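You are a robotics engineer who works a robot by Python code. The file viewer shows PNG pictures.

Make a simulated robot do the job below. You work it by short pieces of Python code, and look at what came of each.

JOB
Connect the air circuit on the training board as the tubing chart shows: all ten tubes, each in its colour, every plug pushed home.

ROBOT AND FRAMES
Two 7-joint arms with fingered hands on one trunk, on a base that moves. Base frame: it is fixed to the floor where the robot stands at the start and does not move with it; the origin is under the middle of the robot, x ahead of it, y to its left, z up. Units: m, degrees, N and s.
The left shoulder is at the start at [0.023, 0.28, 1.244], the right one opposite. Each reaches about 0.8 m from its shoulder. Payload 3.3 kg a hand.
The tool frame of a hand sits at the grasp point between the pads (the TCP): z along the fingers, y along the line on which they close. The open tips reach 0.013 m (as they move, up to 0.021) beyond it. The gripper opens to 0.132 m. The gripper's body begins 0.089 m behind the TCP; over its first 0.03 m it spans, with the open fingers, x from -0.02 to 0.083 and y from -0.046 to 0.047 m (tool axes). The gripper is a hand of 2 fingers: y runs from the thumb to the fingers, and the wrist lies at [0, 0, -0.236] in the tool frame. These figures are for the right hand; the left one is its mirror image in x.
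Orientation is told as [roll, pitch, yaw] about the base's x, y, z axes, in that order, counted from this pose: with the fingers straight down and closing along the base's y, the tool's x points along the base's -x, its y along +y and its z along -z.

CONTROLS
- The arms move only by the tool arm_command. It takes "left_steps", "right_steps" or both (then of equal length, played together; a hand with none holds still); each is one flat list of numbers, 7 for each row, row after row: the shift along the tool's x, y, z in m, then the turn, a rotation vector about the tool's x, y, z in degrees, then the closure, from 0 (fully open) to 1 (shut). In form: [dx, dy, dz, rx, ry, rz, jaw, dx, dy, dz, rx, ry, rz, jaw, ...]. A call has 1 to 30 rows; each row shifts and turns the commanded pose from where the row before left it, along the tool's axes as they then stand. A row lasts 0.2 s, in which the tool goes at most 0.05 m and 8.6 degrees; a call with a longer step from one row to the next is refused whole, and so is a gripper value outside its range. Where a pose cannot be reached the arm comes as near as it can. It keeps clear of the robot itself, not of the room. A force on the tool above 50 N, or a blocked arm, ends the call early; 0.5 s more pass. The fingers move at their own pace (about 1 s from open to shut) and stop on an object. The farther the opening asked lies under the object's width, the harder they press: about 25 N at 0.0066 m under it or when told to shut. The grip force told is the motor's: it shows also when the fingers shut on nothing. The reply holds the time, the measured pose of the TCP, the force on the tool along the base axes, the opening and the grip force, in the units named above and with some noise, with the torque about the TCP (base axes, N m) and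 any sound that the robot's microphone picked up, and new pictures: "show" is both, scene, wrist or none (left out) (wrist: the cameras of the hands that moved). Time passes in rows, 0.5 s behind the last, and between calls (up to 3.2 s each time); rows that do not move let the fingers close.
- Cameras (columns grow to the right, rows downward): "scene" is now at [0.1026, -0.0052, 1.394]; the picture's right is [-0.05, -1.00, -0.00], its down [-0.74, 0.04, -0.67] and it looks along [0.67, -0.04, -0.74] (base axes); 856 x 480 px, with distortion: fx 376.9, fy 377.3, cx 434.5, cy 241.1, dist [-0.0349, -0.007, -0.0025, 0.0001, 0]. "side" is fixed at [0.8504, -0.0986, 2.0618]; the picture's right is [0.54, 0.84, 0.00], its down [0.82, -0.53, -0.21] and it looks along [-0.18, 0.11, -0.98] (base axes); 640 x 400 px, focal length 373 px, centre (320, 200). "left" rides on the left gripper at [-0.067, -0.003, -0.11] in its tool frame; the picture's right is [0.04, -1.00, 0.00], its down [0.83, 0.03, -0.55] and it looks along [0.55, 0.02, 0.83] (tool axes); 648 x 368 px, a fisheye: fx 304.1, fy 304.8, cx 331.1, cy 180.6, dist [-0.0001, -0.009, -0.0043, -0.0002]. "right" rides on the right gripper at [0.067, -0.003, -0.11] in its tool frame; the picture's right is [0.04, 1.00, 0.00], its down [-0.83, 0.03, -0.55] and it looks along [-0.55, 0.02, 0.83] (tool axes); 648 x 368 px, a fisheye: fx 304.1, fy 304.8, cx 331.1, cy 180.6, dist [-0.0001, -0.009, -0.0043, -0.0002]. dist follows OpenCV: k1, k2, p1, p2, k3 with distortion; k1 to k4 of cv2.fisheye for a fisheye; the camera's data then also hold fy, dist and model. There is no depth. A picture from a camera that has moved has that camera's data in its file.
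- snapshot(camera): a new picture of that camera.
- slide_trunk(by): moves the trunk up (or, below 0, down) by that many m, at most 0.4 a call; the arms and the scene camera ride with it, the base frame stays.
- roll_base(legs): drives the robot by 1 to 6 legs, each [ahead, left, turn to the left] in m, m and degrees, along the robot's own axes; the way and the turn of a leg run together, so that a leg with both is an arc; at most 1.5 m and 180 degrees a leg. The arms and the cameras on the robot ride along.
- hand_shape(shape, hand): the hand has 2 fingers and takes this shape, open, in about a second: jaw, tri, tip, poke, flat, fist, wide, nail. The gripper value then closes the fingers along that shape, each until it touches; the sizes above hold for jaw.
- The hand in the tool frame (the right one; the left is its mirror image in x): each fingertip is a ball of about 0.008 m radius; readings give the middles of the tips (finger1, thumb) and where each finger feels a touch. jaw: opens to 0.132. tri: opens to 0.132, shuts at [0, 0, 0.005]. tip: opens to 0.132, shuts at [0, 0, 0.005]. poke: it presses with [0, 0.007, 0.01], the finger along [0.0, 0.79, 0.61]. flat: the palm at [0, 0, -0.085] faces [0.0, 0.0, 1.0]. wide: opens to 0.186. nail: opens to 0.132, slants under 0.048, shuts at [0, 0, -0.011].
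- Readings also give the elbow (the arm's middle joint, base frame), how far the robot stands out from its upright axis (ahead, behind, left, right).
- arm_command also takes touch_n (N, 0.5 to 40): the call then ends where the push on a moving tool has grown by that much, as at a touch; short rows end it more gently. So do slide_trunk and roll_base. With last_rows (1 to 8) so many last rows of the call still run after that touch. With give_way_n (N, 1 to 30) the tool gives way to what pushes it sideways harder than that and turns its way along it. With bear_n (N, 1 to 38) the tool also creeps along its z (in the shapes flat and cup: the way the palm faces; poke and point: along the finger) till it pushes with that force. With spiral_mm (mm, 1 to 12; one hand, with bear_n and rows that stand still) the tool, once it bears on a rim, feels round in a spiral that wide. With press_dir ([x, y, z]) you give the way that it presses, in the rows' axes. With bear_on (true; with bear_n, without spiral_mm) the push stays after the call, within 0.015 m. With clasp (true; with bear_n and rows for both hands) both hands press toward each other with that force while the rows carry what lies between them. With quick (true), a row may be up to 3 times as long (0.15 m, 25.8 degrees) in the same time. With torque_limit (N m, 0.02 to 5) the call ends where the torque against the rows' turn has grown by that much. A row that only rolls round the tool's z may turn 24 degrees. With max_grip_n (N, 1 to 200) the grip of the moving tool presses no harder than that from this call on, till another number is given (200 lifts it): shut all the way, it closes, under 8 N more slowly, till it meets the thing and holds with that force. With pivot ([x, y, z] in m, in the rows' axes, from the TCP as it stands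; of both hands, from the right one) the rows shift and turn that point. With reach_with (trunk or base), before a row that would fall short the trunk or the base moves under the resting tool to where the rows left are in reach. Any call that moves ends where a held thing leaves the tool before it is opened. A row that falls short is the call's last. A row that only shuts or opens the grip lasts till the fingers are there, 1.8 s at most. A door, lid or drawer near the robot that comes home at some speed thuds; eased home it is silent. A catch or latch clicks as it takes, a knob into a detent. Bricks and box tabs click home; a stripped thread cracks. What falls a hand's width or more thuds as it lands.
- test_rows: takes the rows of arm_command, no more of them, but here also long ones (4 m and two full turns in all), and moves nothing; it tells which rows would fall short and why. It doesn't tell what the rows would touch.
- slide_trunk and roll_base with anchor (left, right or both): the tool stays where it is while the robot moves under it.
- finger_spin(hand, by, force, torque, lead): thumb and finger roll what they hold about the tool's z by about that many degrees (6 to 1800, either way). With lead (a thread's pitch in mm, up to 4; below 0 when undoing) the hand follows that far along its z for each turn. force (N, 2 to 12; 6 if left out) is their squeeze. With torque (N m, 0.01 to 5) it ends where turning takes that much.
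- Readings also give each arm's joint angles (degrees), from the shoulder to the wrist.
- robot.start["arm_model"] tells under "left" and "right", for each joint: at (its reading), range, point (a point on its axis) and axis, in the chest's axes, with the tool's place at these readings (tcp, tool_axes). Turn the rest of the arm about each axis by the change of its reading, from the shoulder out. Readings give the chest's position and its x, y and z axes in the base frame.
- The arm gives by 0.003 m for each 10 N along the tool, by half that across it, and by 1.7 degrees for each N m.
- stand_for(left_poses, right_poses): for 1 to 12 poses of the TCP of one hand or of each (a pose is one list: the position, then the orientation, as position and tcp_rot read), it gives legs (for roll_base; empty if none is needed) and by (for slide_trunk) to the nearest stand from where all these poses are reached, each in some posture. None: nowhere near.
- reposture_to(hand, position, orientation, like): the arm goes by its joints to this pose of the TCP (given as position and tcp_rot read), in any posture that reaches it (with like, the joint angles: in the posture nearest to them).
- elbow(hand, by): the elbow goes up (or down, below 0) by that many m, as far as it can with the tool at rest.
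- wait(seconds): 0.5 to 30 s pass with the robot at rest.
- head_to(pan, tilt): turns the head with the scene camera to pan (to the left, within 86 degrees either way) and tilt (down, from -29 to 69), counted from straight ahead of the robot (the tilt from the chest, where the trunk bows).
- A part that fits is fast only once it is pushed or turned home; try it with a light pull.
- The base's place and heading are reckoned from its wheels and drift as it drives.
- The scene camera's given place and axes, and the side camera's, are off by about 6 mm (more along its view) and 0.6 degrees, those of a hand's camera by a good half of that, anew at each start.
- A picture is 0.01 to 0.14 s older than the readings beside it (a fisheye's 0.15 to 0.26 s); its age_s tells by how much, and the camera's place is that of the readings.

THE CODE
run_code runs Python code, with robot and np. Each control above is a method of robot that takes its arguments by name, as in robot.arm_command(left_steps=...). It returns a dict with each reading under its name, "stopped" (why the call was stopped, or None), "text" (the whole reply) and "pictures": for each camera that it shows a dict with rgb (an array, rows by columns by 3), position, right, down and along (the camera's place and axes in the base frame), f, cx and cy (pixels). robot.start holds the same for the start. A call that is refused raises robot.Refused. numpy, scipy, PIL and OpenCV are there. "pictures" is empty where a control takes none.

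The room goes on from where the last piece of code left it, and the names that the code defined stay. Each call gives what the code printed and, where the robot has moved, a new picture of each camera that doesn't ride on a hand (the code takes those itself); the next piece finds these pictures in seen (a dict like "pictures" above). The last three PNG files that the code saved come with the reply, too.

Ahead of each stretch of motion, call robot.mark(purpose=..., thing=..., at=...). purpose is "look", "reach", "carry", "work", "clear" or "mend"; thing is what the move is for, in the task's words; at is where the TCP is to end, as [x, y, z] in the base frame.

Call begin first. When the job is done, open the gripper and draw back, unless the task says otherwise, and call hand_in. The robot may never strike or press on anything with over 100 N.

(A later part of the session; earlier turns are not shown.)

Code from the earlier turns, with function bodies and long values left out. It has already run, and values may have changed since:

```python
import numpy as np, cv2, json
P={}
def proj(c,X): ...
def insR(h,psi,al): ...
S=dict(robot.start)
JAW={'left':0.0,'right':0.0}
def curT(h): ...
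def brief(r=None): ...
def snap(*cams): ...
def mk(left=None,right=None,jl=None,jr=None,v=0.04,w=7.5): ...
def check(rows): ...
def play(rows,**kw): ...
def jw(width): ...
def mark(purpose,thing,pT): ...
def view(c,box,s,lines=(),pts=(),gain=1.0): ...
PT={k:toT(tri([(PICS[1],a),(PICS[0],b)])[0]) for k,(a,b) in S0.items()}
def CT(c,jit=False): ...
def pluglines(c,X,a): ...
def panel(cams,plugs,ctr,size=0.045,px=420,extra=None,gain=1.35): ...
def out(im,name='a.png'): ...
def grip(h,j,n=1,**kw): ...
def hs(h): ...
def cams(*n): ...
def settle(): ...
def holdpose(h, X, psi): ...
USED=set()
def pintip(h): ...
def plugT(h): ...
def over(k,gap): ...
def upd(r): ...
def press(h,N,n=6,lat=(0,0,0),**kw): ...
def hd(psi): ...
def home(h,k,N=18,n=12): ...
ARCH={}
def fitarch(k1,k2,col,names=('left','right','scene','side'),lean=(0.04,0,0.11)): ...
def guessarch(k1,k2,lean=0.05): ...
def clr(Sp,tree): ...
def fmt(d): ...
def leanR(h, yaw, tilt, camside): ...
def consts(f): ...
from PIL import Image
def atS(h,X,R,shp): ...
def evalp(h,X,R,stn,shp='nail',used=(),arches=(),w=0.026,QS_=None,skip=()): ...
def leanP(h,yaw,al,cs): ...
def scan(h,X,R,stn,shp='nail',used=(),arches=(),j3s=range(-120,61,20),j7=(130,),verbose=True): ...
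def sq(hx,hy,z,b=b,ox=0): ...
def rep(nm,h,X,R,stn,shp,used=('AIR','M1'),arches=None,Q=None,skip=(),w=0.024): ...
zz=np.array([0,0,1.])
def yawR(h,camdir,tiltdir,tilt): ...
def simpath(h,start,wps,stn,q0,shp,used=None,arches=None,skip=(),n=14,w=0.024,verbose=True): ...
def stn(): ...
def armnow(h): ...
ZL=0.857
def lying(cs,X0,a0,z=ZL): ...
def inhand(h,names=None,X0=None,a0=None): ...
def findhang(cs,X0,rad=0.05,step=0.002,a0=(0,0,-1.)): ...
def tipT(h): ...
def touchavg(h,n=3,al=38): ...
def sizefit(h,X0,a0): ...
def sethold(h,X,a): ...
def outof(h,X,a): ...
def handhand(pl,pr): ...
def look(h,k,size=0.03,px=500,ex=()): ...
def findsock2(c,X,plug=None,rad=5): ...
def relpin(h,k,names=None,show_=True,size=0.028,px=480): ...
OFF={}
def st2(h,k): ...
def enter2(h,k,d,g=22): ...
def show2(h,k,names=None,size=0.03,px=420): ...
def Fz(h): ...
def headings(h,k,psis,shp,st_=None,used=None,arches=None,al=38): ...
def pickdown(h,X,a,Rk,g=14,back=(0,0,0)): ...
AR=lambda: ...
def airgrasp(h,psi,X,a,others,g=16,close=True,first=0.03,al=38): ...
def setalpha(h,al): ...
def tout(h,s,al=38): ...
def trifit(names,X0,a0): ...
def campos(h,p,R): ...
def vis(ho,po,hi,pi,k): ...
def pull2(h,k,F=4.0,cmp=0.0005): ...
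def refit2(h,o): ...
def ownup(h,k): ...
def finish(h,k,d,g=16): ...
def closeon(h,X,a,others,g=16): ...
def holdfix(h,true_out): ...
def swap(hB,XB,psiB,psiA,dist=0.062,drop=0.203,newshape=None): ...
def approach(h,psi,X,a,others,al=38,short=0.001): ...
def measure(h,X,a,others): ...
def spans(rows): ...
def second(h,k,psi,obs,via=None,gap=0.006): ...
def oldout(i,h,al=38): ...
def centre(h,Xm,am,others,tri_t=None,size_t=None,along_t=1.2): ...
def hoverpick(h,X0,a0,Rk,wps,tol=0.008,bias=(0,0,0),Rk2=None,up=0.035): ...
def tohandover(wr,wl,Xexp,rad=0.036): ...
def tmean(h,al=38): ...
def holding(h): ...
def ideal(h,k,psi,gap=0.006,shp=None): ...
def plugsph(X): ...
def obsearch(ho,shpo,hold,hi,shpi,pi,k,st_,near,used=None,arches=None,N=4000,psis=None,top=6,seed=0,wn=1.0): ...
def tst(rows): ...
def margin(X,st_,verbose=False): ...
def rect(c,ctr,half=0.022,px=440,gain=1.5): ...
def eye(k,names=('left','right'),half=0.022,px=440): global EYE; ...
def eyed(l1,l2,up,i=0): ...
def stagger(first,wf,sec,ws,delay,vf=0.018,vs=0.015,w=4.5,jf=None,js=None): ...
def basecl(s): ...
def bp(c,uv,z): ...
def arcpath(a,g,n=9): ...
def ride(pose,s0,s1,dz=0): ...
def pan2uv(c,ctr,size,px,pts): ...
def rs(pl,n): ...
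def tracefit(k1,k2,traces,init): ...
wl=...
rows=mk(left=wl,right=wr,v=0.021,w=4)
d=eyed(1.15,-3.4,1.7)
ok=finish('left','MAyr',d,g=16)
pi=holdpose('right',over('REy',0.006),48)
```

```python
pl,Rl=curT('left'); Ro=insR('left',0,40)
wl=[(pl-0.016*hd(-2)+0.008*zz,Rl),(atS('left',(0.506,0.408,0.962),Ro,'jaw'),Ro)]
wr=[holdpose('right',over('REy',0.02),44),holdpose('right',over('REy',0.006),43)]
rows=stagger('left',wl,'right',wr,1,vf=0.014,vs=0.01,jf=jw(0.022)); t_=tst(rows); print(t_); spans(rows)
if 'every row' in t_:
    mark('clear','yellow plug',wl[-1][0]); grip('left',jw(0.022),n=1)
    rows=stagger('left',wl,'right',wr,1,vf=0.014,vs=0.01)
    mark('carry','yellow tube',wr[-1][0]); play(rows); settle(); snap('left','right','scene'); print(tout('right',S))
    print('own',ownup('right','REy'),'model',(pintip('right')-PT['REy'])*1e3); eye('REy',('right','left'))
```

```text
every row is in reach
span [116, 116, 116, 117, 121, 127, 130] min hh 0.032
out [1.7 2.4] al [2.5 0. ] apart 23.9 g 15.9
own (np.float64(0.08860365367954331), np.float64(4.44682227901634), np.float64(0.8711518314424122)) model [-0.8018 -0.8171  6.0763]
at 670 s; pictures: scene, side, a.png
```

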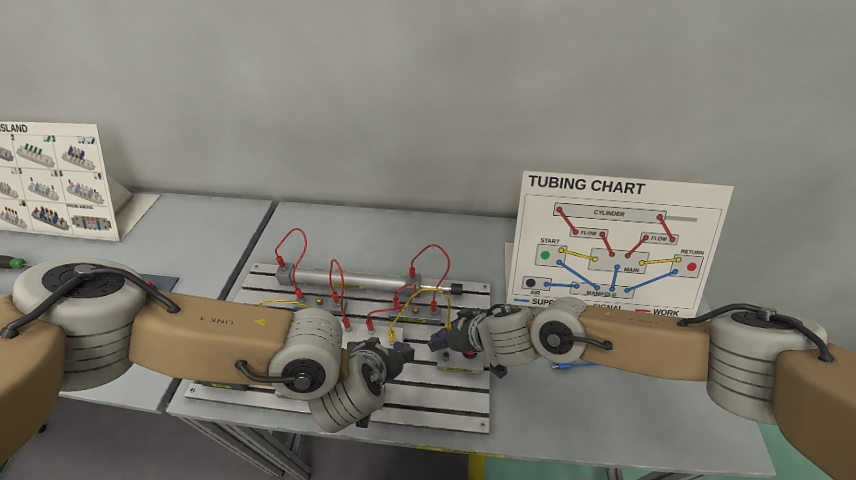

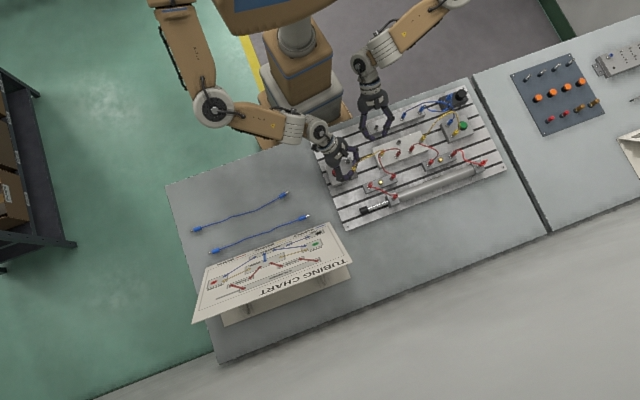

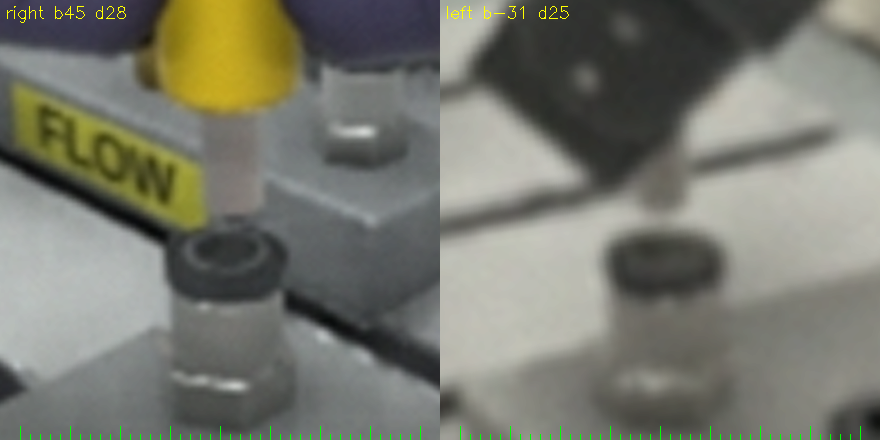

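```python
d=eyed(0.5,-0.3,4.3); ok=finish('right','REy',d,g=17); print(ok,tout('right',S))
```

```text
[ 0.7 -0.   4.6]
STOP stopped in row 7 (right hand): the force on the tool changed by as much as was asked; the commanded pose now lies on the row's line, as far along as the tool got
right REy pin-socket [ 2.5  1.7 -1. ] F [-0.7 -0.4  0.2] g 16.8 w 0.0083 touch [[0.0011, 0.0056, -0.0076], [0.0, -0.0072, -0.0091]] heard None
own view: lateral -0.3 depth -1.5 score 0.91
NOT PRESSED
False out [1.7 2. ] al [4.3 1.7] apart 24.5 g 16.8
at 672 s; pictures: scene, side, a.png
```

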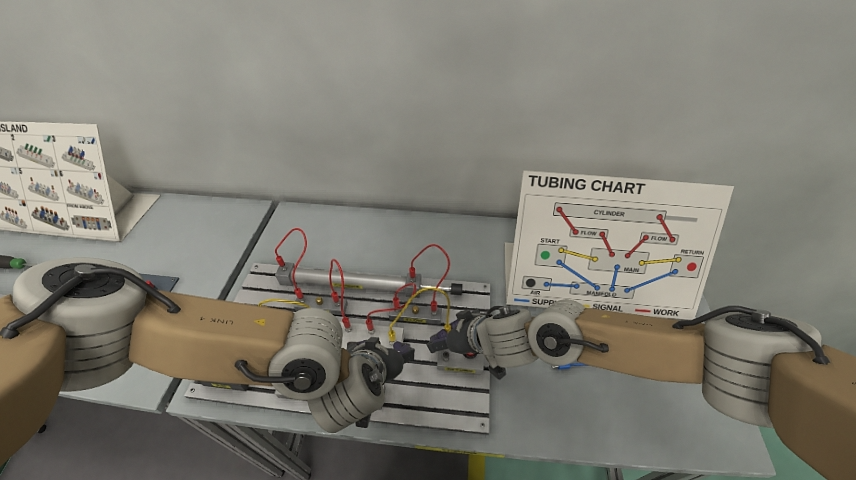

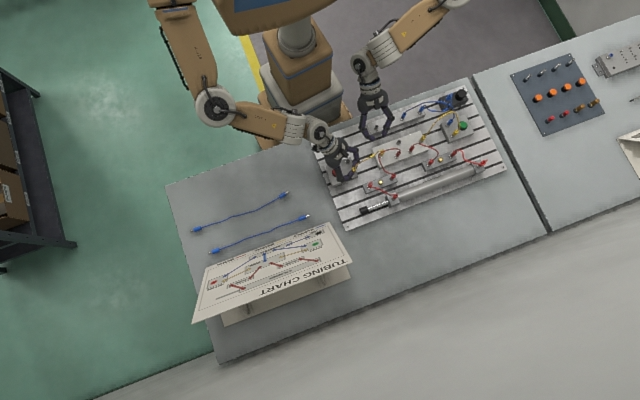

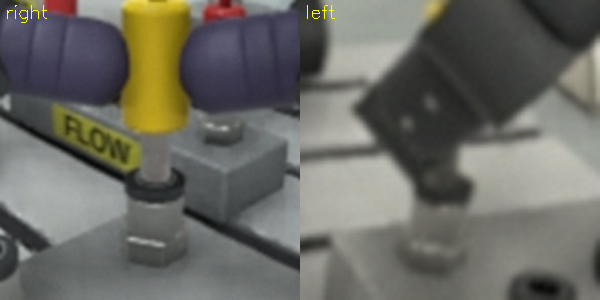

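```python
snap('left','right'); eye('REy',('right','left')); brief(); print(plugT('right'))
```

```text
t 672.0 stopped: None
left T [0.5041 0.4094 0.9678] z [ 0.64 -0.   -0.77] F [0.2, 0.3, 0.0] w 0.0235 g 0.1 q [  64    7 -113   90  -39  -63   55]
right T [0.5758 0.3086 0.9165] z [ 0.45  0.42 -0.79] F [-0.6, -0.4, -0.3] w 0.0083 g 16.8 q [ 48  15 -91  69 -16 -32 -14]
(array([0.5715, 0.3036, 0.9254]), array([-0.0023, -0.0015, -1.    ]))
at 672 s; pictures: a.png
```

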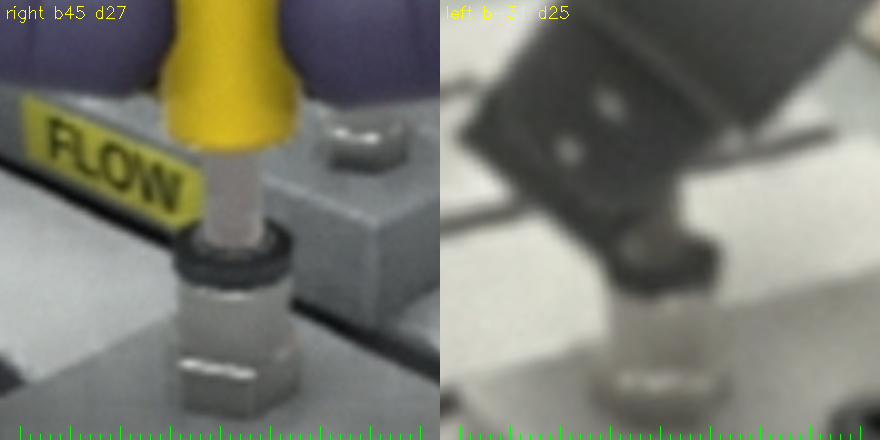

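```python
d=np.r_[0.0016*hd(52)[:2],-0.0008]
p,R=curT('right'); OFF[('right','REy')]=d-(pintip('right')-PT['REy'])
mark('work','yellow plug',p-[d[0],d[1],0.012])
play(mk(right=[(p+[-d[0],-d[1],0.0003],R),(p+[-d[0],-d[1],-0.0005],R),(p+[-d[0],-d[1],-0.007],R)],v=0.0015),touch_n=4,max_grip_n=17)
settle(); snap('left','right'); e=st2('right','REy'); print(ownup('right','REy')); eye('REy',('right','left'))
```

```text
STOP stopped in row 7 (right hand): the force on the tool changed by as much as was asked; the commanded pose now lies on the row's line, as far along as the tool got
right REy pin-socket [ 0.7 -1.3 -5.4] F [-1.   0.2 -0.4] g 17.1 w 0.008 touch [[0.0013, 0.005, -0.0069], [-0.0005, -0.0067, -0.0102]] heard None
(np.float64(-0.18816304491458694), np.float64(-6.4246243640167915), np.float64(0.9191475727187561))
at 674 s; pictures: scene, side, a.png
```

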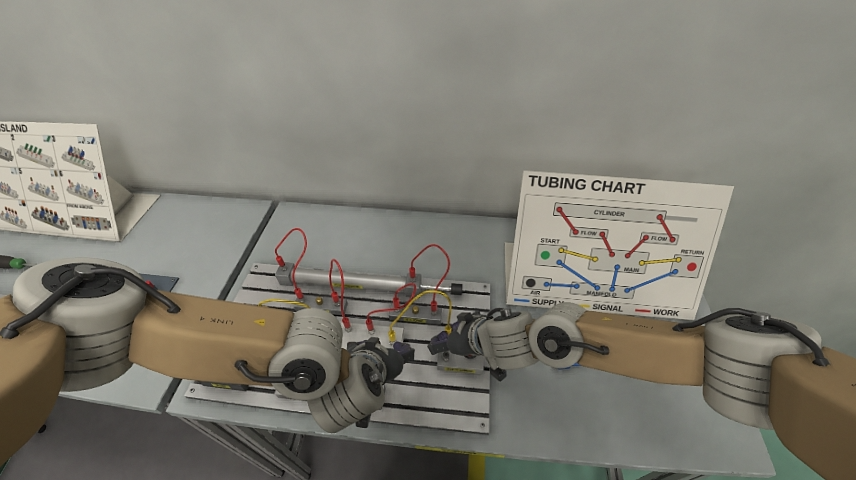

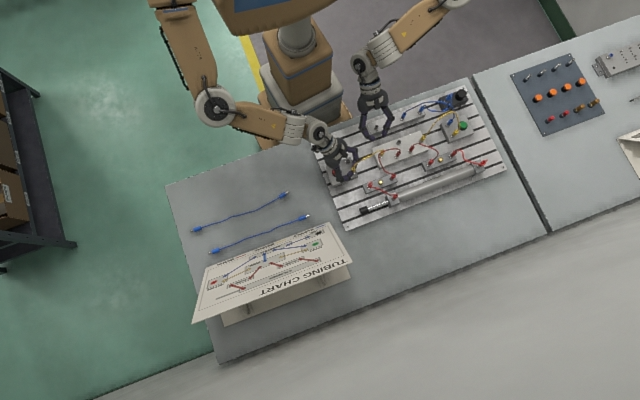

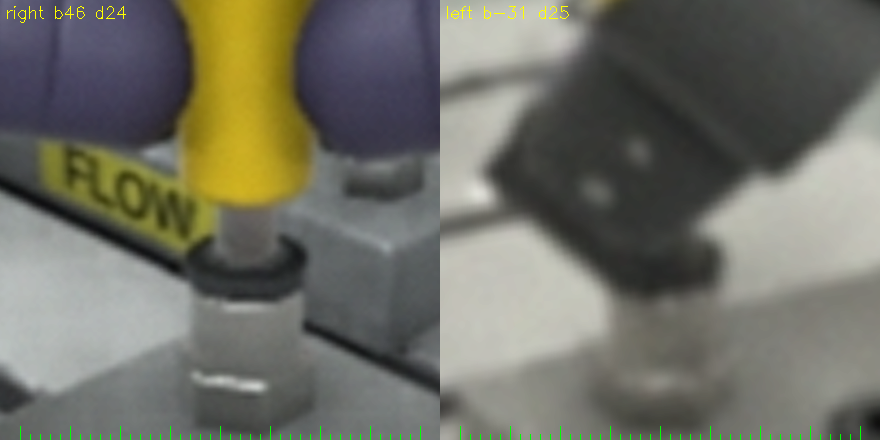

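```python
def seat(h,k):
    o='left' if h=='right' else 'right'
    home(h,k,N=18,n=12); snapd='heard' in S['text'] and 'snap' in str(S.get('heard')); print(tout(h,S),S[h+'_contact_force'])
    out(panel(cams(h,o),[],PT[k]+[0,0,0.008],size=0.03,px=300))
    if not snapd: print('NO SNAP'); return False
    ok=pull2(h,k)
    if ok: USED.add(k)
    return ok
print(seat('right','REy'))
```

```text
heard snap None
right pin-socket mm [  1.6   0.9 -16.3] F [-0.8452 -1.0684 12.24  ] w 0.0111 g 17.0 touch [[0.0025, 0.0057, -0.0067], [0.002, -0.0073, -0.0077]]
out [2.4 2.1] al [6.3 5.6] apart 24.4 g 17.0 [0.3, -2.3, 17.4]
pull REy F0 17.4 -> -3.9 heard None
True
at 680 s; pictures: scene, side, a.png, b.png
```

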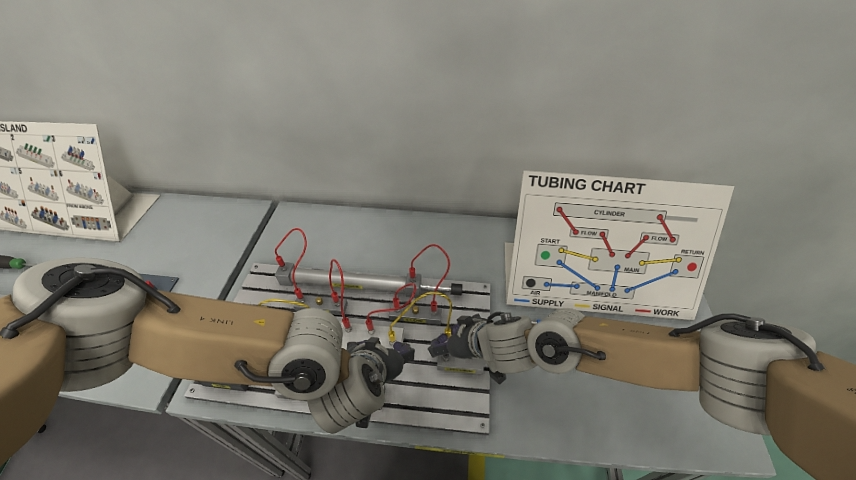

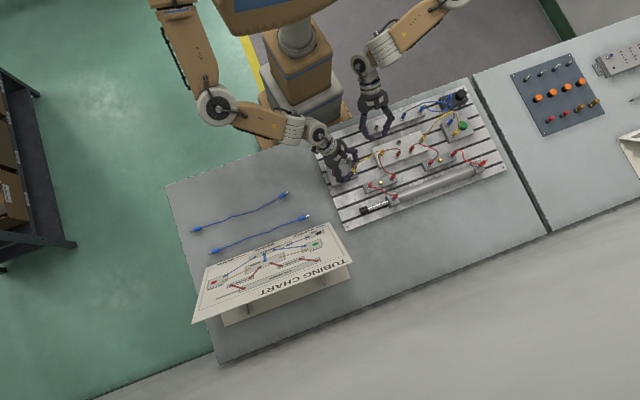

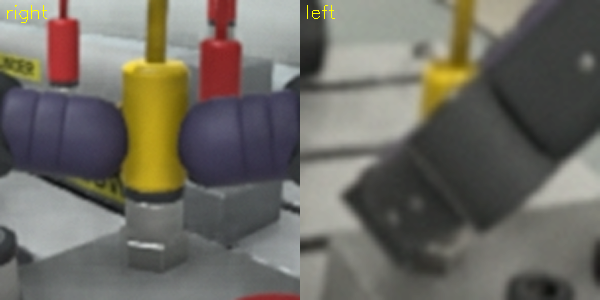

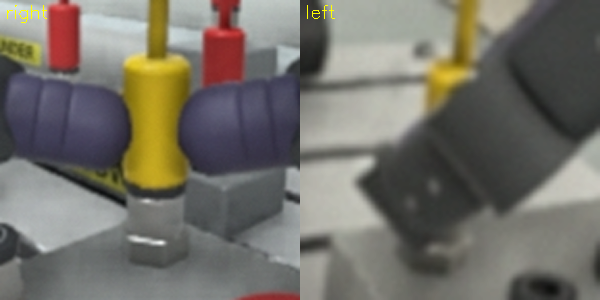

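```python
COL='blue'; snap('side','scene')
ARCH[('MAyr','REy')]=guessarch('MAyr','REy',0.03)
for X0,a0 in (((0.548,0.06),(0,1,0)),((0.646,0.098),(0,1,0)),((0.648,-0.201),(0,-1,0)),((0.557,-0.234),(0,-1,0))):
    print(lying(cams('side'),np.array([*X0,ZL]),np.array(a0,float)))
X0,a0=lying(cams('side'),np.array([0.548,0.06,ZL]),np.array([0,1.,0]))
out(view(CT(P['side']),(180,170,340,270),6,pluglines(CT(P['side']),X0,a0)))
headings('left','MAb',[-15,0,15],'jaw'); headings('right','M3',[45,60,75,90],'nail',used=list(USED)+['MAb'])
headings('left','M3',[0,15,30],'jaw'); headings('right','MAb',[45,60,75,90],'nail')
headings('left','M4',[0,15,30],'jaw',used=list(USED)+['MAb','M3']); headings('right','REb',[20,35,50],'nail')
```

```text
(array([0.5502, 0.0591, 0.857 ]), array([-0.1218,  0.9926,  0.    ]))
(array([0.6442, 0.0984, 0.857 ]), array([0.0386, 0.9993, 0.    ]))
(array([ 0.6444, -0.1957,  0.857 ]), array([ 0.016 , -0.9999, -0.    ]))
(array([ 0.5556, -0.2332,  0.857 ]), array([-0.0164, -0.9999, -0.    ]))
left MAb -15 e0.000 [ 34  28 -75  84 -11 -43 -23] | H board 20 plugs 23 tubes 8 | A tubes 84 chart 456
left MAb 0 e0.000 [ 36  23 -81  84  -3 -55 -13] | H board 20 plugs 27 tubes 19 | A tubes 100 chart 435
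left MAb 15 e0.000 [ 42  17 -89  79  -9 -66  12] | H board 20 plugs 22 tubes 20 | A tubes 117 chart 409
right M3 45 e0.000 [ 33 -18 -84  43   0 -40 -36] | H board 20 plugs 18 tubes 27 | A tubes 160 chart 389
right M3 60 e0.000 [ 35 -14 -79  45 -12 -31 -45] | H board 20 plugs 25 tubes 32 | A tubes 144 chart 356
right M3 75 e0.000 [ 40 -15 -78  38 -24 -19 -52] | H board 20 plugs 28 tubes 37 | A tubes 117 chart 327
right M3 90 e0.000 [  53  -23 -122   22  -18   15  -22] | H board 20 plugs 15 tubes 41 | A tubes 89 chart 301
left M3 0 e0.000 [ 25  28 -85  97  22 -60 -32] | H board 20 plugs 7 tubes 11 | A tubes 147 chart 487
left M3 15 e0.000 [  42   22 -104   94    4  -76   14] | H board 20 plugs 15 tubes 19 | A tubes 158 chart 463
left M3 30 e0.000 [ 40  14 -92  86 -30 -84  48] | H board 20 plugs 17 tubes 25 | A tubes 154 chart 434
right MAb 45 e0.011 [ 41 -23 -77  24  -8 -26 -37] | H board 21 plugs 4 tubes 4 | A tubes 109 chart 339
right MAb 60 e0.010 [ 42 -23 -59  19 -15 -19 -64] | H board 21 plugs -5 tubes -1 | A tubes 91 chart 310
right MAb 75 e0.024 [  60  -22 -147   27   -4   10   18] | H board 21 plugs -9 tubes -11 | A tubes 74 chart 277
right MAb 90 e0.040 [  61  -19 -146   23    0   24    8] | H board 21 plugs -5 tubes -16 | A tubes 62 chart 245
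left M4 0 e0.000 [ 32  21 -96  93  22 -66 -22] | H board 20 plugs 7 tubes 44 | A tubes 166 chart 463
left M4 15 e0.000 [  43   13 -102   88  -11  -78   28] | H board 20 plugs 15 tubes 58 | A tubes 166 chart 441
left M4 30 e0.000 [ 39   5 -91  79 -31 -86  49] | H board 20 plugs 20 tubes 69 | A tubes 173 chart 414
right REb 20 e0.000 [ 35  10 -86  73   3 -56 -16] | H board 14 plugs 24 tubes 29 | A tubes 154 chart 314
right REb 35 e0.000 [ 33  15 -79  76  -4 -45 -28] | H board 13 plugs 19 tubes 25 | A tubes 152 chart 294
right REb 50 e0.000 [ 35  18 -76  74 -16 -33 -36] | H board 14 plugs 15 tubes 20 | A tubes 149 chart 271
at 680 s; pictures: a.png
```

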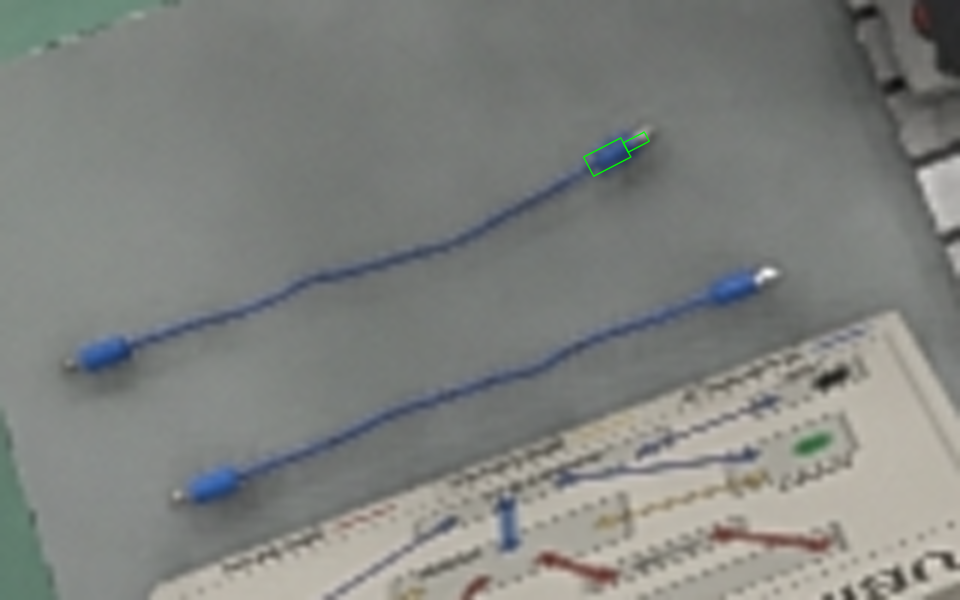

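```python
s0=stn(); U=list(USED)
GB=guessarch('MAb','M3',0.0)
for st_ in ((*s0[:3],1.35),(0.07,0.30,18,1.35)):
    print('STAND',np.round(st_,2))
    headings('left','MAb',[0,10],'jaw',st_); headings('right','M3',[60,75],'nail',st_,U+['MAb'])
    print('right observes MAb'); obsearch('right','nail',True,'left','jaw',ideal('left','MAb',5),'MAb',st_,np.array([0.47,0.39,0.96]),top=2,N=5000,psis=(45,110))
    print('left observes M3'); obsearch('left','jaw',False,'right','nail',ideal('right','M3',72),'M3',st_,np.array([0.46,0.52,1.0]),used=U+['MAb'],arches=AR()+[GB],top=3,N=9000,psis=(-70,30))
    headings('left','M4',[15,30],'jaw',st_,U+['MAb','M3'],AR()+[GB]); headings('right','REb',[35],'nail',st_)
    print('right observes M4'); obsearch('right','nail',True,'left','jaw',ideal('left','M4',20),'M4',st_,np.array([0.5,0.32,0.96]),used=U+['MAb','M3'],arches=AR()+[GB],top=2,N=5000,psis=(45,120))
    print('left observes REb'); obsearch('left','jaw',False,'right','nail',ideal('right','REb',40),'REb',st_,np.array([0.44,0.42,0.97]),used=U+['MAb','M3','M4'],arches=AR()+[GB,guessarch('M4','REb',0.0)],top=2,N=9000,psis=(-70,30))
```

```text
STAND [0.1  0.29 8.62 1.35]
left MAb 0 e0.000 [ 48  27 -78 100 -40 -65  21] | H board 20 plugs 27 tubes 19 | A tubes 100 chart 435
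left MAb 10 e0.000 [ 45  21 -73  97 -48 -74  32] | H board 20 plugs 24 tubes 20 | A tubes 110 chart 418
right M3 60 e0.000 [ 44  -7 -79  70 -28 -47 -26] | H board 20 plugs 25 tubes 32 | A tubes 144 chart 334
right M3 75 e0.000 [ 48  -6 -78  65 -37 -32 -33] | H board 20 plugs 28 tubes 37 | A tubes 117 chart 307
right observes MAb
X [0.444 0.386 0.959] psi 108 al 38 dist 0.23 bear 76 dep 22 hh 33 cl 50 vis 12 9 31 [ 66  11 -88  79 -51   0 -40]
X [0.467 0.385 0.998] psi 110 al 38 dist 0.24 bear 84 dep 31 hh 36 cl 39 vis 22 5 27 [ 74  11 -90  77 -53   8 -38]
76 candidates
left observes M3
X [0.421 0.589 0.957] psi 15 al 46 dist 0.19 bear -26 dep 25 hh 42 cl 31 vis 33 7 10 [ 49  46 -91 130 -51 -88  55]
X [0.42  0.559 0.959] psi 5 al 44 dist 0.19 bear -22 dep 27 hh 23 cl 24 vis 22 6 10 [  59   42 -101  132  -56  -82   61]
X [0.424 0.57  0.961] psi 1 al 34 dist 0.21 bear -31 dep 33 hh 38 cl 25 vis 20 4 9 [  72   43 -104  131  -67  -60   71]
409 candidates
left M4 15 e0.000 [ 33  16 -75 106 -35 -94  26] | H board 20 plugs 15 tubes 19 | A tubes 121 chart 441
left M4 30 e0.000 [  32    9  -74   99  -26 -103   28] | H board 20 plugs 20 tubes 25 | A tubes 119 chart 414
right REb 35 e0.000 [ 44  20 -79  95 -27 -57  -5] | H board 13 plugs 19 tubes 25 | A tubes 152 chart 291
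right observes M4
X [0.517 0.331 0.976] psi 55 al 38 dist 0.23 bear 90 dep 28 hh 38 cl 28 vis 24 7 47 [ 57  22 -79 101 -48 -42   2]
X [0.522 0.341 0.986] psi 51 al 38 dist 0.22 bear 90 dep 32 hh 38 cl 26 vis 33 5 47 [ 60  18 -81 100 -50 -45  10]
139 candidates
left observes REb
X [0.412 0.418 0.956] psi 23 al 28 dist 0.26 bear -18 dep 27 hh 64 cl 36 vis 16 7 10 [  93  -18 -124  109  -79  -26  145]
X [0.401 0.35  0.976] psi -70 al 44 dist 0.26 bear -44 dep 24 hh 51 cl 28 vis 19 5 10 [ 51  35 -78 117 -45 -25 -24]
50 candidates
STAND [ 0.07  0.3  18.    1.35]
left MAb 0 e0.000 [ 52  11 -78  80 -34 -56   6] | H board 20 plugs 27 tubes 19 | A tubes 100 chart 435
left MAb 10 e0.000 [ 53   6 -79  77 -37 -63  18] | H board 20 plugs 24 tubes 20 | A tubes 111 chart 418
right M3 60 e0.000 [ 46   5 -78  79 -30 -48 -17] | H board 20 plugs 25 tubes 32 | A tubes 144 chart 331
right M3 75 e0.000 [ 49   7 -77  76 -36 -34 -26] | H board 20 plugs 28 tubes 37 | A tubes 117 chart 305
right observes MAb
X [0.444 0.386 0.959] psi 108 al 38 dist 0.23 bear 76 dep 22 hh 33 cl 50 vis 12 9 31 [ 64  25 -84  87 -50  -2 -38]
X [0.467 0.385 0.998] psi 110 al 38 dist 0.24 bear 84 dep 31 hh 36 cl 39 vis 22 5 27 [ 72  25 -87  86 -52   6 -36]
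76 candidates
left observes M3
X [0.421 0.589 0.957] psi 15 al 46 dist 0.19 bear -26 dep 25 hh 42 cl 31 vis 33 7 10 [ 56  35 -94 117 -29 -77  30]
X [0.416 0.556 0.968] psi 5 al 38 dist 0.20 bear -22 dep 33 hh 27 cl 29 vis 21 2 9 [  73   26 -101  117  -67  -60   68]
X [0.397 0.578 0.966] psi 20 al 44 dist 0.21 bear -17 dep 27 hh 39 cl 49 vis 32 4 10 [ 35  32 -69 121 -39 -89  22]
409 candidates
left M4 15 e0.000 [ 43   4 -79  89 -41 -82  27] | H board 20 plugs 15 tubes 19 | A tubes 134 chart 441
left M4 30 e0.000 [ 40  -4 -76  80 -35 -92  31] | H board 20 plugs 20 tubes 25 | A tubes 130 chart 414
right REb 35 e0.000 [ 42  32 -76 101 -26 -57  -1] | H board 13 plugs 19 tubes 25 | A tubes 152 chart 290
right observes M4
X [0.517 0.331 0.976] psi 55 al 38 dist 0.23 bear 90 dep 28 hh 38 cl 28 vis 24 7 47 [ 56  35 -77 107 -46 -42   5]
X [0.522 0.341 0.986] psi 51 al 38 dist 0.22 bear 90 dep 32 hh 38 cl 26 vis 33 5 47 [ 59  32 -79 106 -49 -45  14]
139 candidates
left observes REb
X [0.412 0.418 0.956] psi 23 al 28 dist 0.26 bear -18 dep 27 hh 64 cl 36 vis 16 7 10 [  87  -20 -115   90  -79  -29  118]
X [0.401 0.35  0.976] psi -70 al 44 dist 0.26 bear -44 dep 24 hh 51 cl 28 vis 19 5 10 [ 59  20 -82  98 -47 -15 -28]
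50 candidates
at 680 s; pictures: none, as the robot has not moved
```

```python
X0=np.array([0.549,0.0595,ZL]); a0=np.array([-0.1,0.995,0]); cd=np.degrees(np.arctan2(a0[1],a0[0]))
Rk=yawR('right',cd,cd+180,6); Xk=atS('right',X0+0.002*zz,Rk,'nail'); DZ=0.085
pr,Rr=curT('right')
wr=[(pr-0.016*hd(43)+0.012*zz,Rr),(np.array([0.535,0.255,0.965]),insR('right',30,30)),(np.array([0.535,0.15,0.985]),insR('right',-28,15)),(Xk+(0.035+DZ)*zz,Rk)]
Xexp=np.array([0.53,0.27,1.047]); Rw=insR('left',-18,38)
wl=[(np.array([0.485,0.385,1.05]),insR('left',-8,39)),(atS('left',Xexp-0.065*hd(-18)+(DZ+0.003)*zz,Rw,'jaw'),Rw)]
simpath('right',curT('right'),wr,stn(),S['right_joint angles'],'nail',list(USED),AR(),skip=('REy',),n=8,w=0.024)
simpath('left',curT('left'),wl,stn(),S['left_joint angles'],'jaw',list(USED),AR(),n=4,w=0.022)
rows=mk(right=wr,left=wl,jr=jw(0.024),v=0.03,w=8); print(len(rows['right']),tst(rows)); spans(rows)
```

```text
[0.575 0.306 0.904] e0.000 [ 42  15 -82  66 -14 -31 -25] | H wall 381 chart 132 board 21 plugs 16 tubes 9 | A wall 455 chart 247 board 148 plugs 157 tubes 126
[0.535 0.254 0.965] e0.000 [ 34  21 -60  93 -42 -60  -6] | H wall 430 chart 183 board 70 plugs 73 tubes 58 | A wall 476 chart 317 board 236 plugs 241 tubes 199
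[0.535 0.216 0.977] e0.000 [ 19   5 -29  92 -45 -87 -16] | H wall 435 chart 193 board 83 plugs 95 tubes 73 | A wall 472 chart 315 board 254 plugs 257 tubes 201
[0.535 0.183 0.983] e0.000 [ 17   3 -24  93 -33 -96 -16] | H wall 427 chart 195 board 97 plugs 117 tubes 90 | A wall 456 chart 306 board 262 plugs 267 tubes 206
[0.535 0.152 0.985] e0.000 [  16    4  -22   94  -21 -100  -13] | H wall 425 chart 188 board 112 plugs 142 tubes 112 | A wall 443 chart 296 board 267 plugs 275 tubes 214
[0.537 0.12  0.983] e0.000 [  17    4  -19   94  -11 -103   -7] | H wall 406 chart 176 board 133 plugs 173 tubes 147 | A wall 424 chart 280 board 271 plugs 284 tubes 224
[0.543 0.089 0.978] e0.000 [  18    5  -15   90   -2 -104   -2] | H wall 386 chart 160 board 160 plugs 202 tubes 168 | A wall 400 chart 258 board 276 plugs 295 tubes 233
[0.55  0.058 0.968] e0.000 [  20    5   -9   84    5 -103    5] | H wall 371 chart 143 board 183 plugs 216 tubes 179 | A wall 375 chart 232 board 279 plugs 303 tubes 245
[0.504 0.409 0.968] e0.000 [  54   13 -101   92  -28  -68   32] | H wall 469 chart 294 board 68 plugs 42 tubes 39 | A wall 557 chart 433 board 216 plugs 205 tubes 178
[0.488 0.391 1.038] e0.000 [ 36  15 -67 107 -42 -80   8] | H wall 484 chart 319 board 140 plugs 106 tubes 71 | A wall 571 chart 474 board 285 plugs 263 tubes 219
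[0.475 0.353 1.094] e0.000 [ 21   3 -48 114 -37 -92 -23] | H wall 495 chart 333 board 198 plugs 166 tubes 114 | A wall 591 chart 498 board 295 plugs 271 tubes 247
[0.465 0.291 1.139] e0.000 [ 23  -8 -51 112 -28 -99 -36] | H wall 503 chart 340 board 241 plugs 218 tubes 160 | A wall 596 chart 507 board 295 plugs 268 tubes 243
20 every row is in reach
span [140, 143, 147, 155, 166, 176, 187, 199, 210, 220, 231, 241, 250, 258, 267, 275, 282, 290, 297, 300] min hh 0.053
at 680 s; pictures: scene, side
```

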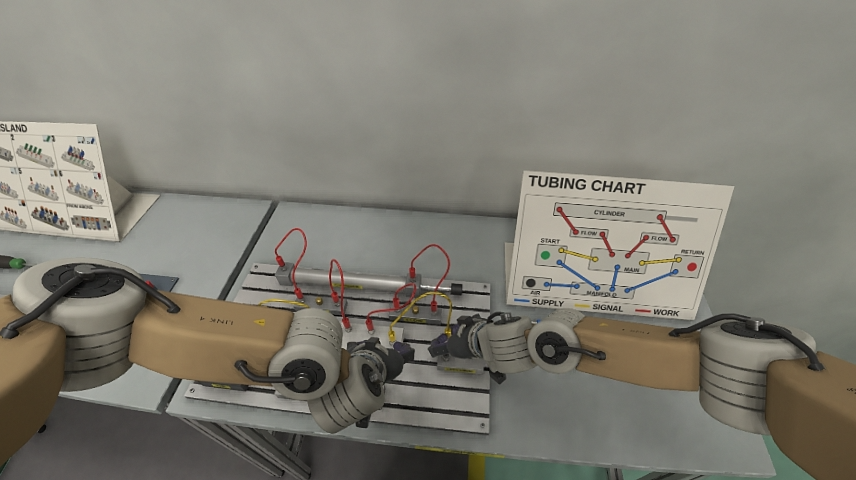

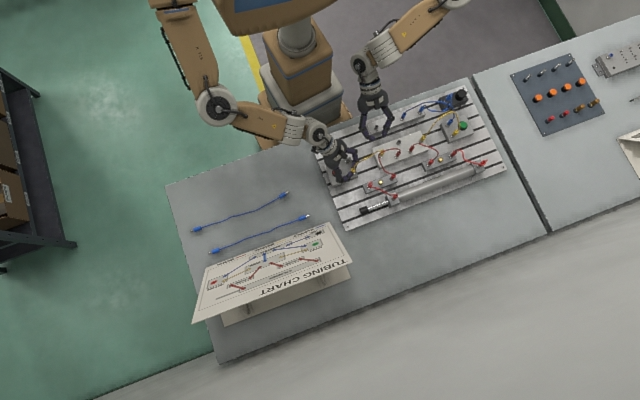

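```python
wlift=[(np.array([0.55,0.045,0.95]),yawR('right',cd+10,cd+190,7)),(np.array([0.548,0.045,1.10]),insR('right',-35,12)),(np.array([0.52,0.12,1.23]),insR('right',18,18)),(np.array([0.487,0.222,1.29]),insR('right',55,22))]
full=wr+[(Xk+DZ*zz,Rk)]+[(p+DZ*zz,R) for p,R in wlift]
rows2=mk(right=full,v=0.06,w=12.5); print(len(rows2['right']),tst(rows2))
```

```text
26 every row is in reach
at 680 s; pictures: scene, side
```

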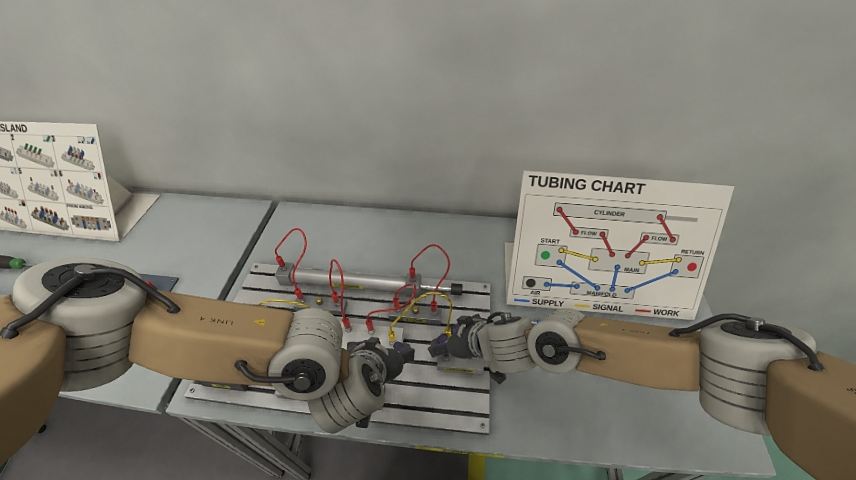

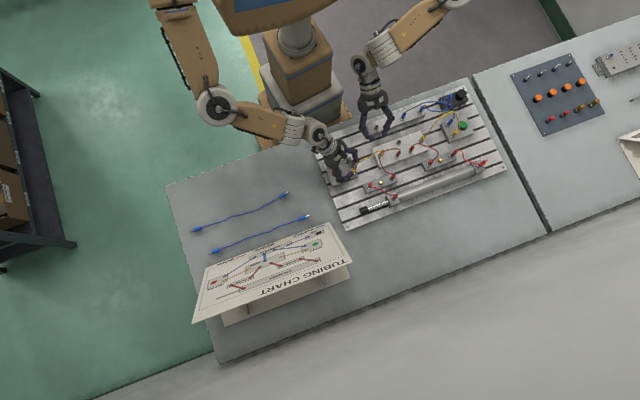

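```python
mark('clear','yellow plug',wr[1][0]); grip('right',jw(0.022),n=1)
rows=mk(right=wr,left=wl,jr=jw(0.022),v=0.03,w=8); rows['right'][5:,6]=jw(0.026)
mark('reach','blue tube on the table',Xk); r=play(rows); brief()
if not r['stopped'] and np.linalg.norm(curT('right')[0]-wr[-1][0])<0.006:
    upd(robot.slide_trunk(by=-DZ)); snap('right','left','scene','side'); print(stn())
    X,a=lying(cams('right'),X0,a0); print('plug',X,a,'tips',tipT('right'),S['right_joint angles'])
    out(panel(cams('right'),[(X,a)],X,size=0.06,px=400))
```

```text
t 687.3 stopped: None
left T [0.4657 0.2894 1.1395] z [ 0.59 -0.19 -0.79] F [-0.6, -0.6, -0.3] w 0.0235 g 0.0 q [  93  -12 -103  108  -79  -40   94]
right T [0.5499 0.0585 0.9711] z [ 0.01 -0.11 -0.99] F [0.1, 0.0, 0.5] w 0.0244 g 0.1 q [  74   28 -101   73  -73  -13  139]
(np.float64(0.10201304655955824), np.float64(0.28825446615954886), np.float64(8.616278458451394), 1.3504)
plug [0.5518 0.0661 0.857 ] [-0.1859  0.9826 -0.0001] tips [0.551  0.0601 0.8969] [62.2, 27.6, -76.7, 68.4, -84.1, -27.4, 130.6]
at 689 s; pictures: scene, side, a.png
```

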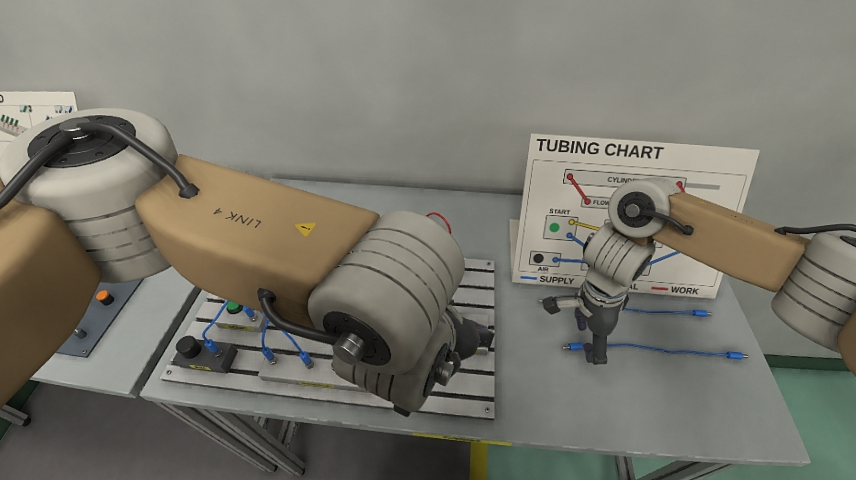

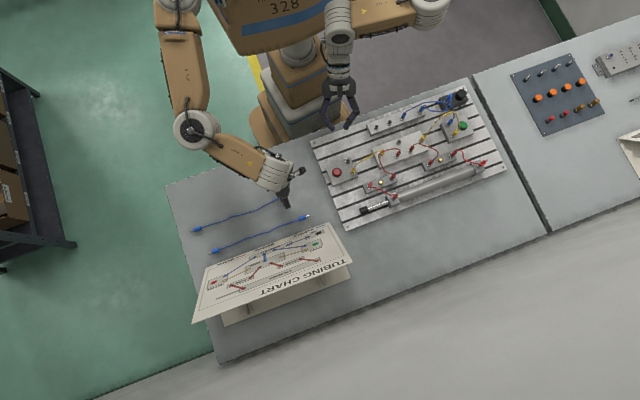

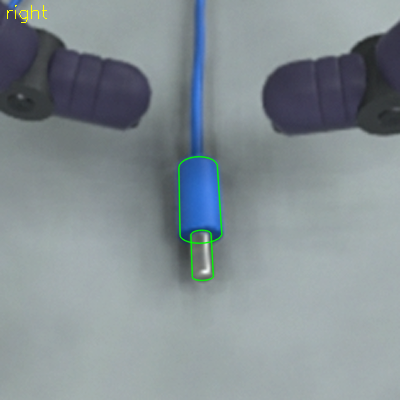

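```python
cd=np.degrees(np.arctan2(a[1],a[0])); Rk=yawR('right',cd,cd+180,6)
Xp=X+np.array([0,-0.0015,0]); Xk=atS('right',[Xp[0],Xp[1],0.8565],Rk,'nail')
t_=tst(mk(right=[(Xk+0.016*zz,Rk),(Xk-0.004*zz,Rk)],v=0.006,w=4)); print(t_)
if 'every row' in t_:
    ok=pickdown('right',Xp,a,Rk); print(ok,tout('right',S,90),S['right_joint angles'])
```

```text
every row is in reach
clear wall 369 chart 82 board 93 plugs 135 tubes 138
STOP stopped in row 6 (right hand): the force on the tool changed by as much as was asked; the commanded pose now lies on the row's line, as far along as the tool got
right t 692.1 w 0.0263 g 0.0 tips [[0.0002, 0.0209, -0.0111], [-0.0005, -0.0218, -0.0107]] touch None F [-0.3, 0.0, 0.8] T [0.553  0.0634 0.847 ]
plug-tips along 1.0 side -1.3
Traceback (most recent call last):
  File "code275", line 5, in <module>
    ok=pickdown('right',Xp,a,Rk); print(ok,tout('right',S,90),S['right_joint angles'])
  File "code131", line 12, in pickdown
    if S[h+'_touch'] is None or abs(d@a2)>0.005 or abs(d@Rn[:,1])>0.005:
       ~^^^^^^^^^^^^
KeyError: 'right_touch'
at 692 s; pictures: scene, side
```

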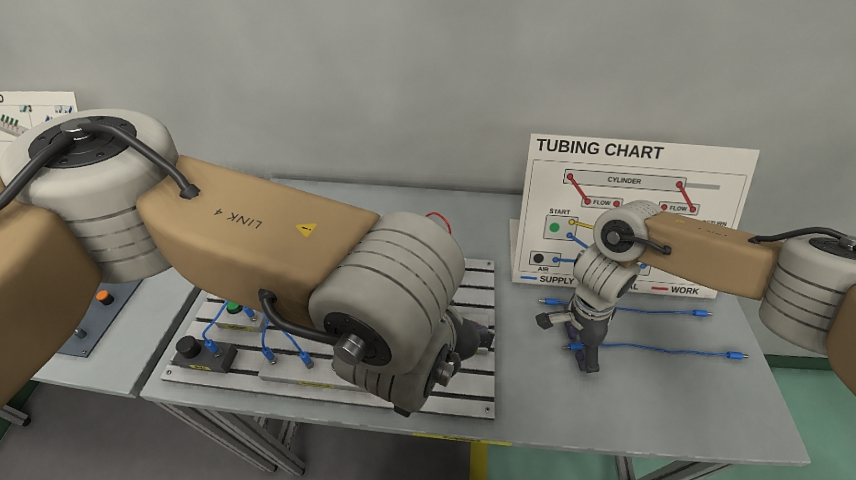

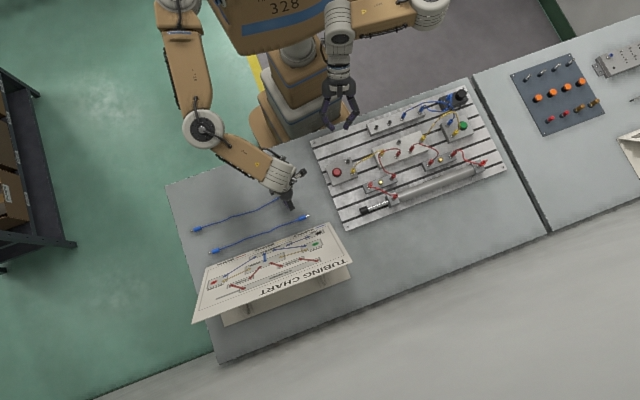

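```python
def pinchlift(h,a2,g=14,back=(0,0,0)):
    press(h,3,n=2,max_grip_n=6); JAW[h]=1.0; hs(h)
    p_,R_=curT(h); mark('carry',COL+' tube',p_+0.015*zz)
    play(mk(**{h:[(p_+0.015*zz+np.array(back),R_)]},v=0.005))
    grip(h,1.0,n=2,max_grip_n=g); snap(h); hs(h)
    X3,a3=inhand(h,X0=tipT(h),a0=a2); out(panel(cams(h),[(X3,a3)],X3,size=0.05,px=400))
pinchlift('right',a); print(tout('right',S,90),S['right_joint angles'])
snap('side','left','scene')
```

```text
right t 693.7 w 0.0104 g 6.1 tips [[0.0005, 0.0106, -0.0125], [0.0002, -0.014, -0.0131]] touch [[0.0016, 0.0054, -0.0102], [0.0011, -0.0083, -0.0103]] F [0.04, 0.0, 1.83] T [0.5523 0.0629 0.8463]
right t 695.9 w 0.0077 g 13.8 tips [[0.0004, 0.0095, -0.012], [0.0001, -0.0131, -0.0127]] touch [[0.0001, 0.0044, -0.0108], [0.0006, -0.0069, -0.0112]] F [0.42, -0.3, -0.28] T [0.553  0.0619 0.8608]
right plug vs tips mm: out -3.9 along 7.5 side -0.4 | alpha 107.0 side 0.4
out [1.2 1.5] al [-0.3  0.5] apart 22.6 g 13.8 [63.8, 26.1, -86.9, 65.3, -75.1, -22.5, 124.7]
at 696 s; pictures: scene, side, a.png
```

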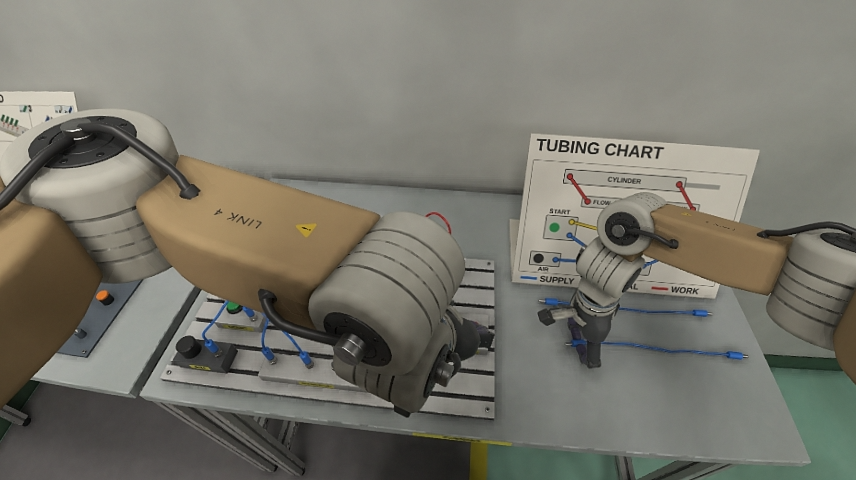

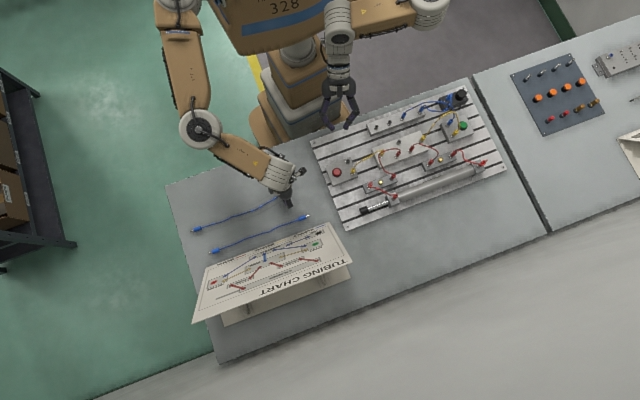

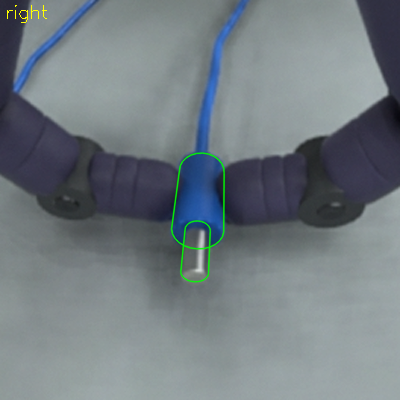

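```python
COL='yellow'
try: ims=fitarch('MAyr','REy','yellow',names=('side','left','right'),lean=(0.03,0,0.10))
finally: COL='blue'
qy=ARCH[('MAyr','REy')]; print(qy[::5].round(3))
Image.fromarray(panel(cams('side','left'),[],np.array([0.58,0.36,0.96]),size=0.09,px=400,extra=lambda c:[proj(c,qy)])).save('c.png')
wr=[(np.array([0.552,0.045,0.95]),yawR('right',cd+10,cd+190,7)),(np.array([0.545,0.04,1.10]),insR('right',-35,12)),(np.array([0.52,0.12,1.23]),insR('right',18,18)),(np.array([0.487,0.222,1.29]),insR('right',55,22))]
rows=mk(right=wr,v=0.024,w=6.5); r=check(rows)
if 'every row' in r['text']:
    mark('carry','blue tube',wr[-1][0]); play(rows); upd(robot.wait(seconds=1.0)); snap('left','right','scene'); print(tout('right',S,90)); brief()
    cs=cams('left','right','scene'); Xh,ah=findhang(cs,np.array([0.527,0.275,1.045]),rad=0.036); print(Xh,ah)
    out(panel(cs,[(Xh,ah)],Xh,size=0.04,px=300))
```

```text
apex [0.5725 0.3373 1.0336] max u 0.5839877498855076
[[0.55  0.411 0.928]
 [0.556 0.403 0.963]
 [0.567 0.389 0.993]
 [0.571 0.367 1.02 ]
 [0.573 0.337 1.034]
 [0.576 0.307 1.015]
 [0.584 0.295 0.984]
 [0.578 0.3   0.95 ]]
26 rows: every row is in reach
right fingertips at the last pose, as now bent (base frame): [[0.51, 0.118, 1.3], [0.526, 0.101, 1.301]]
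out [0.5 1.3] al [-0.6  0.5] apart 22.8 g 14.1
t 704.2 stopped: None
left T [0.4662 0.2898 1.0532] z [ 0.59 -0.19 -0.79] F [0.3, 0.1, 0.1] w 0.0235 g 0.0 q [ 87 -11 -98 106 -85 -43  91]
right T [0.4838 0.2234 1.2907] z [ 0.22  0.31 -0.93] F [-0.7, -0.2, -0.8] w 0.0071 g 14.1 q [ 141   29 -103  115  -63   29   50]
[0.5228 0.2818 1.0456] [ 0.0154 -0.0246 -0.9996]
at 705 s; pictures: scene, side, c.png, a.png
```

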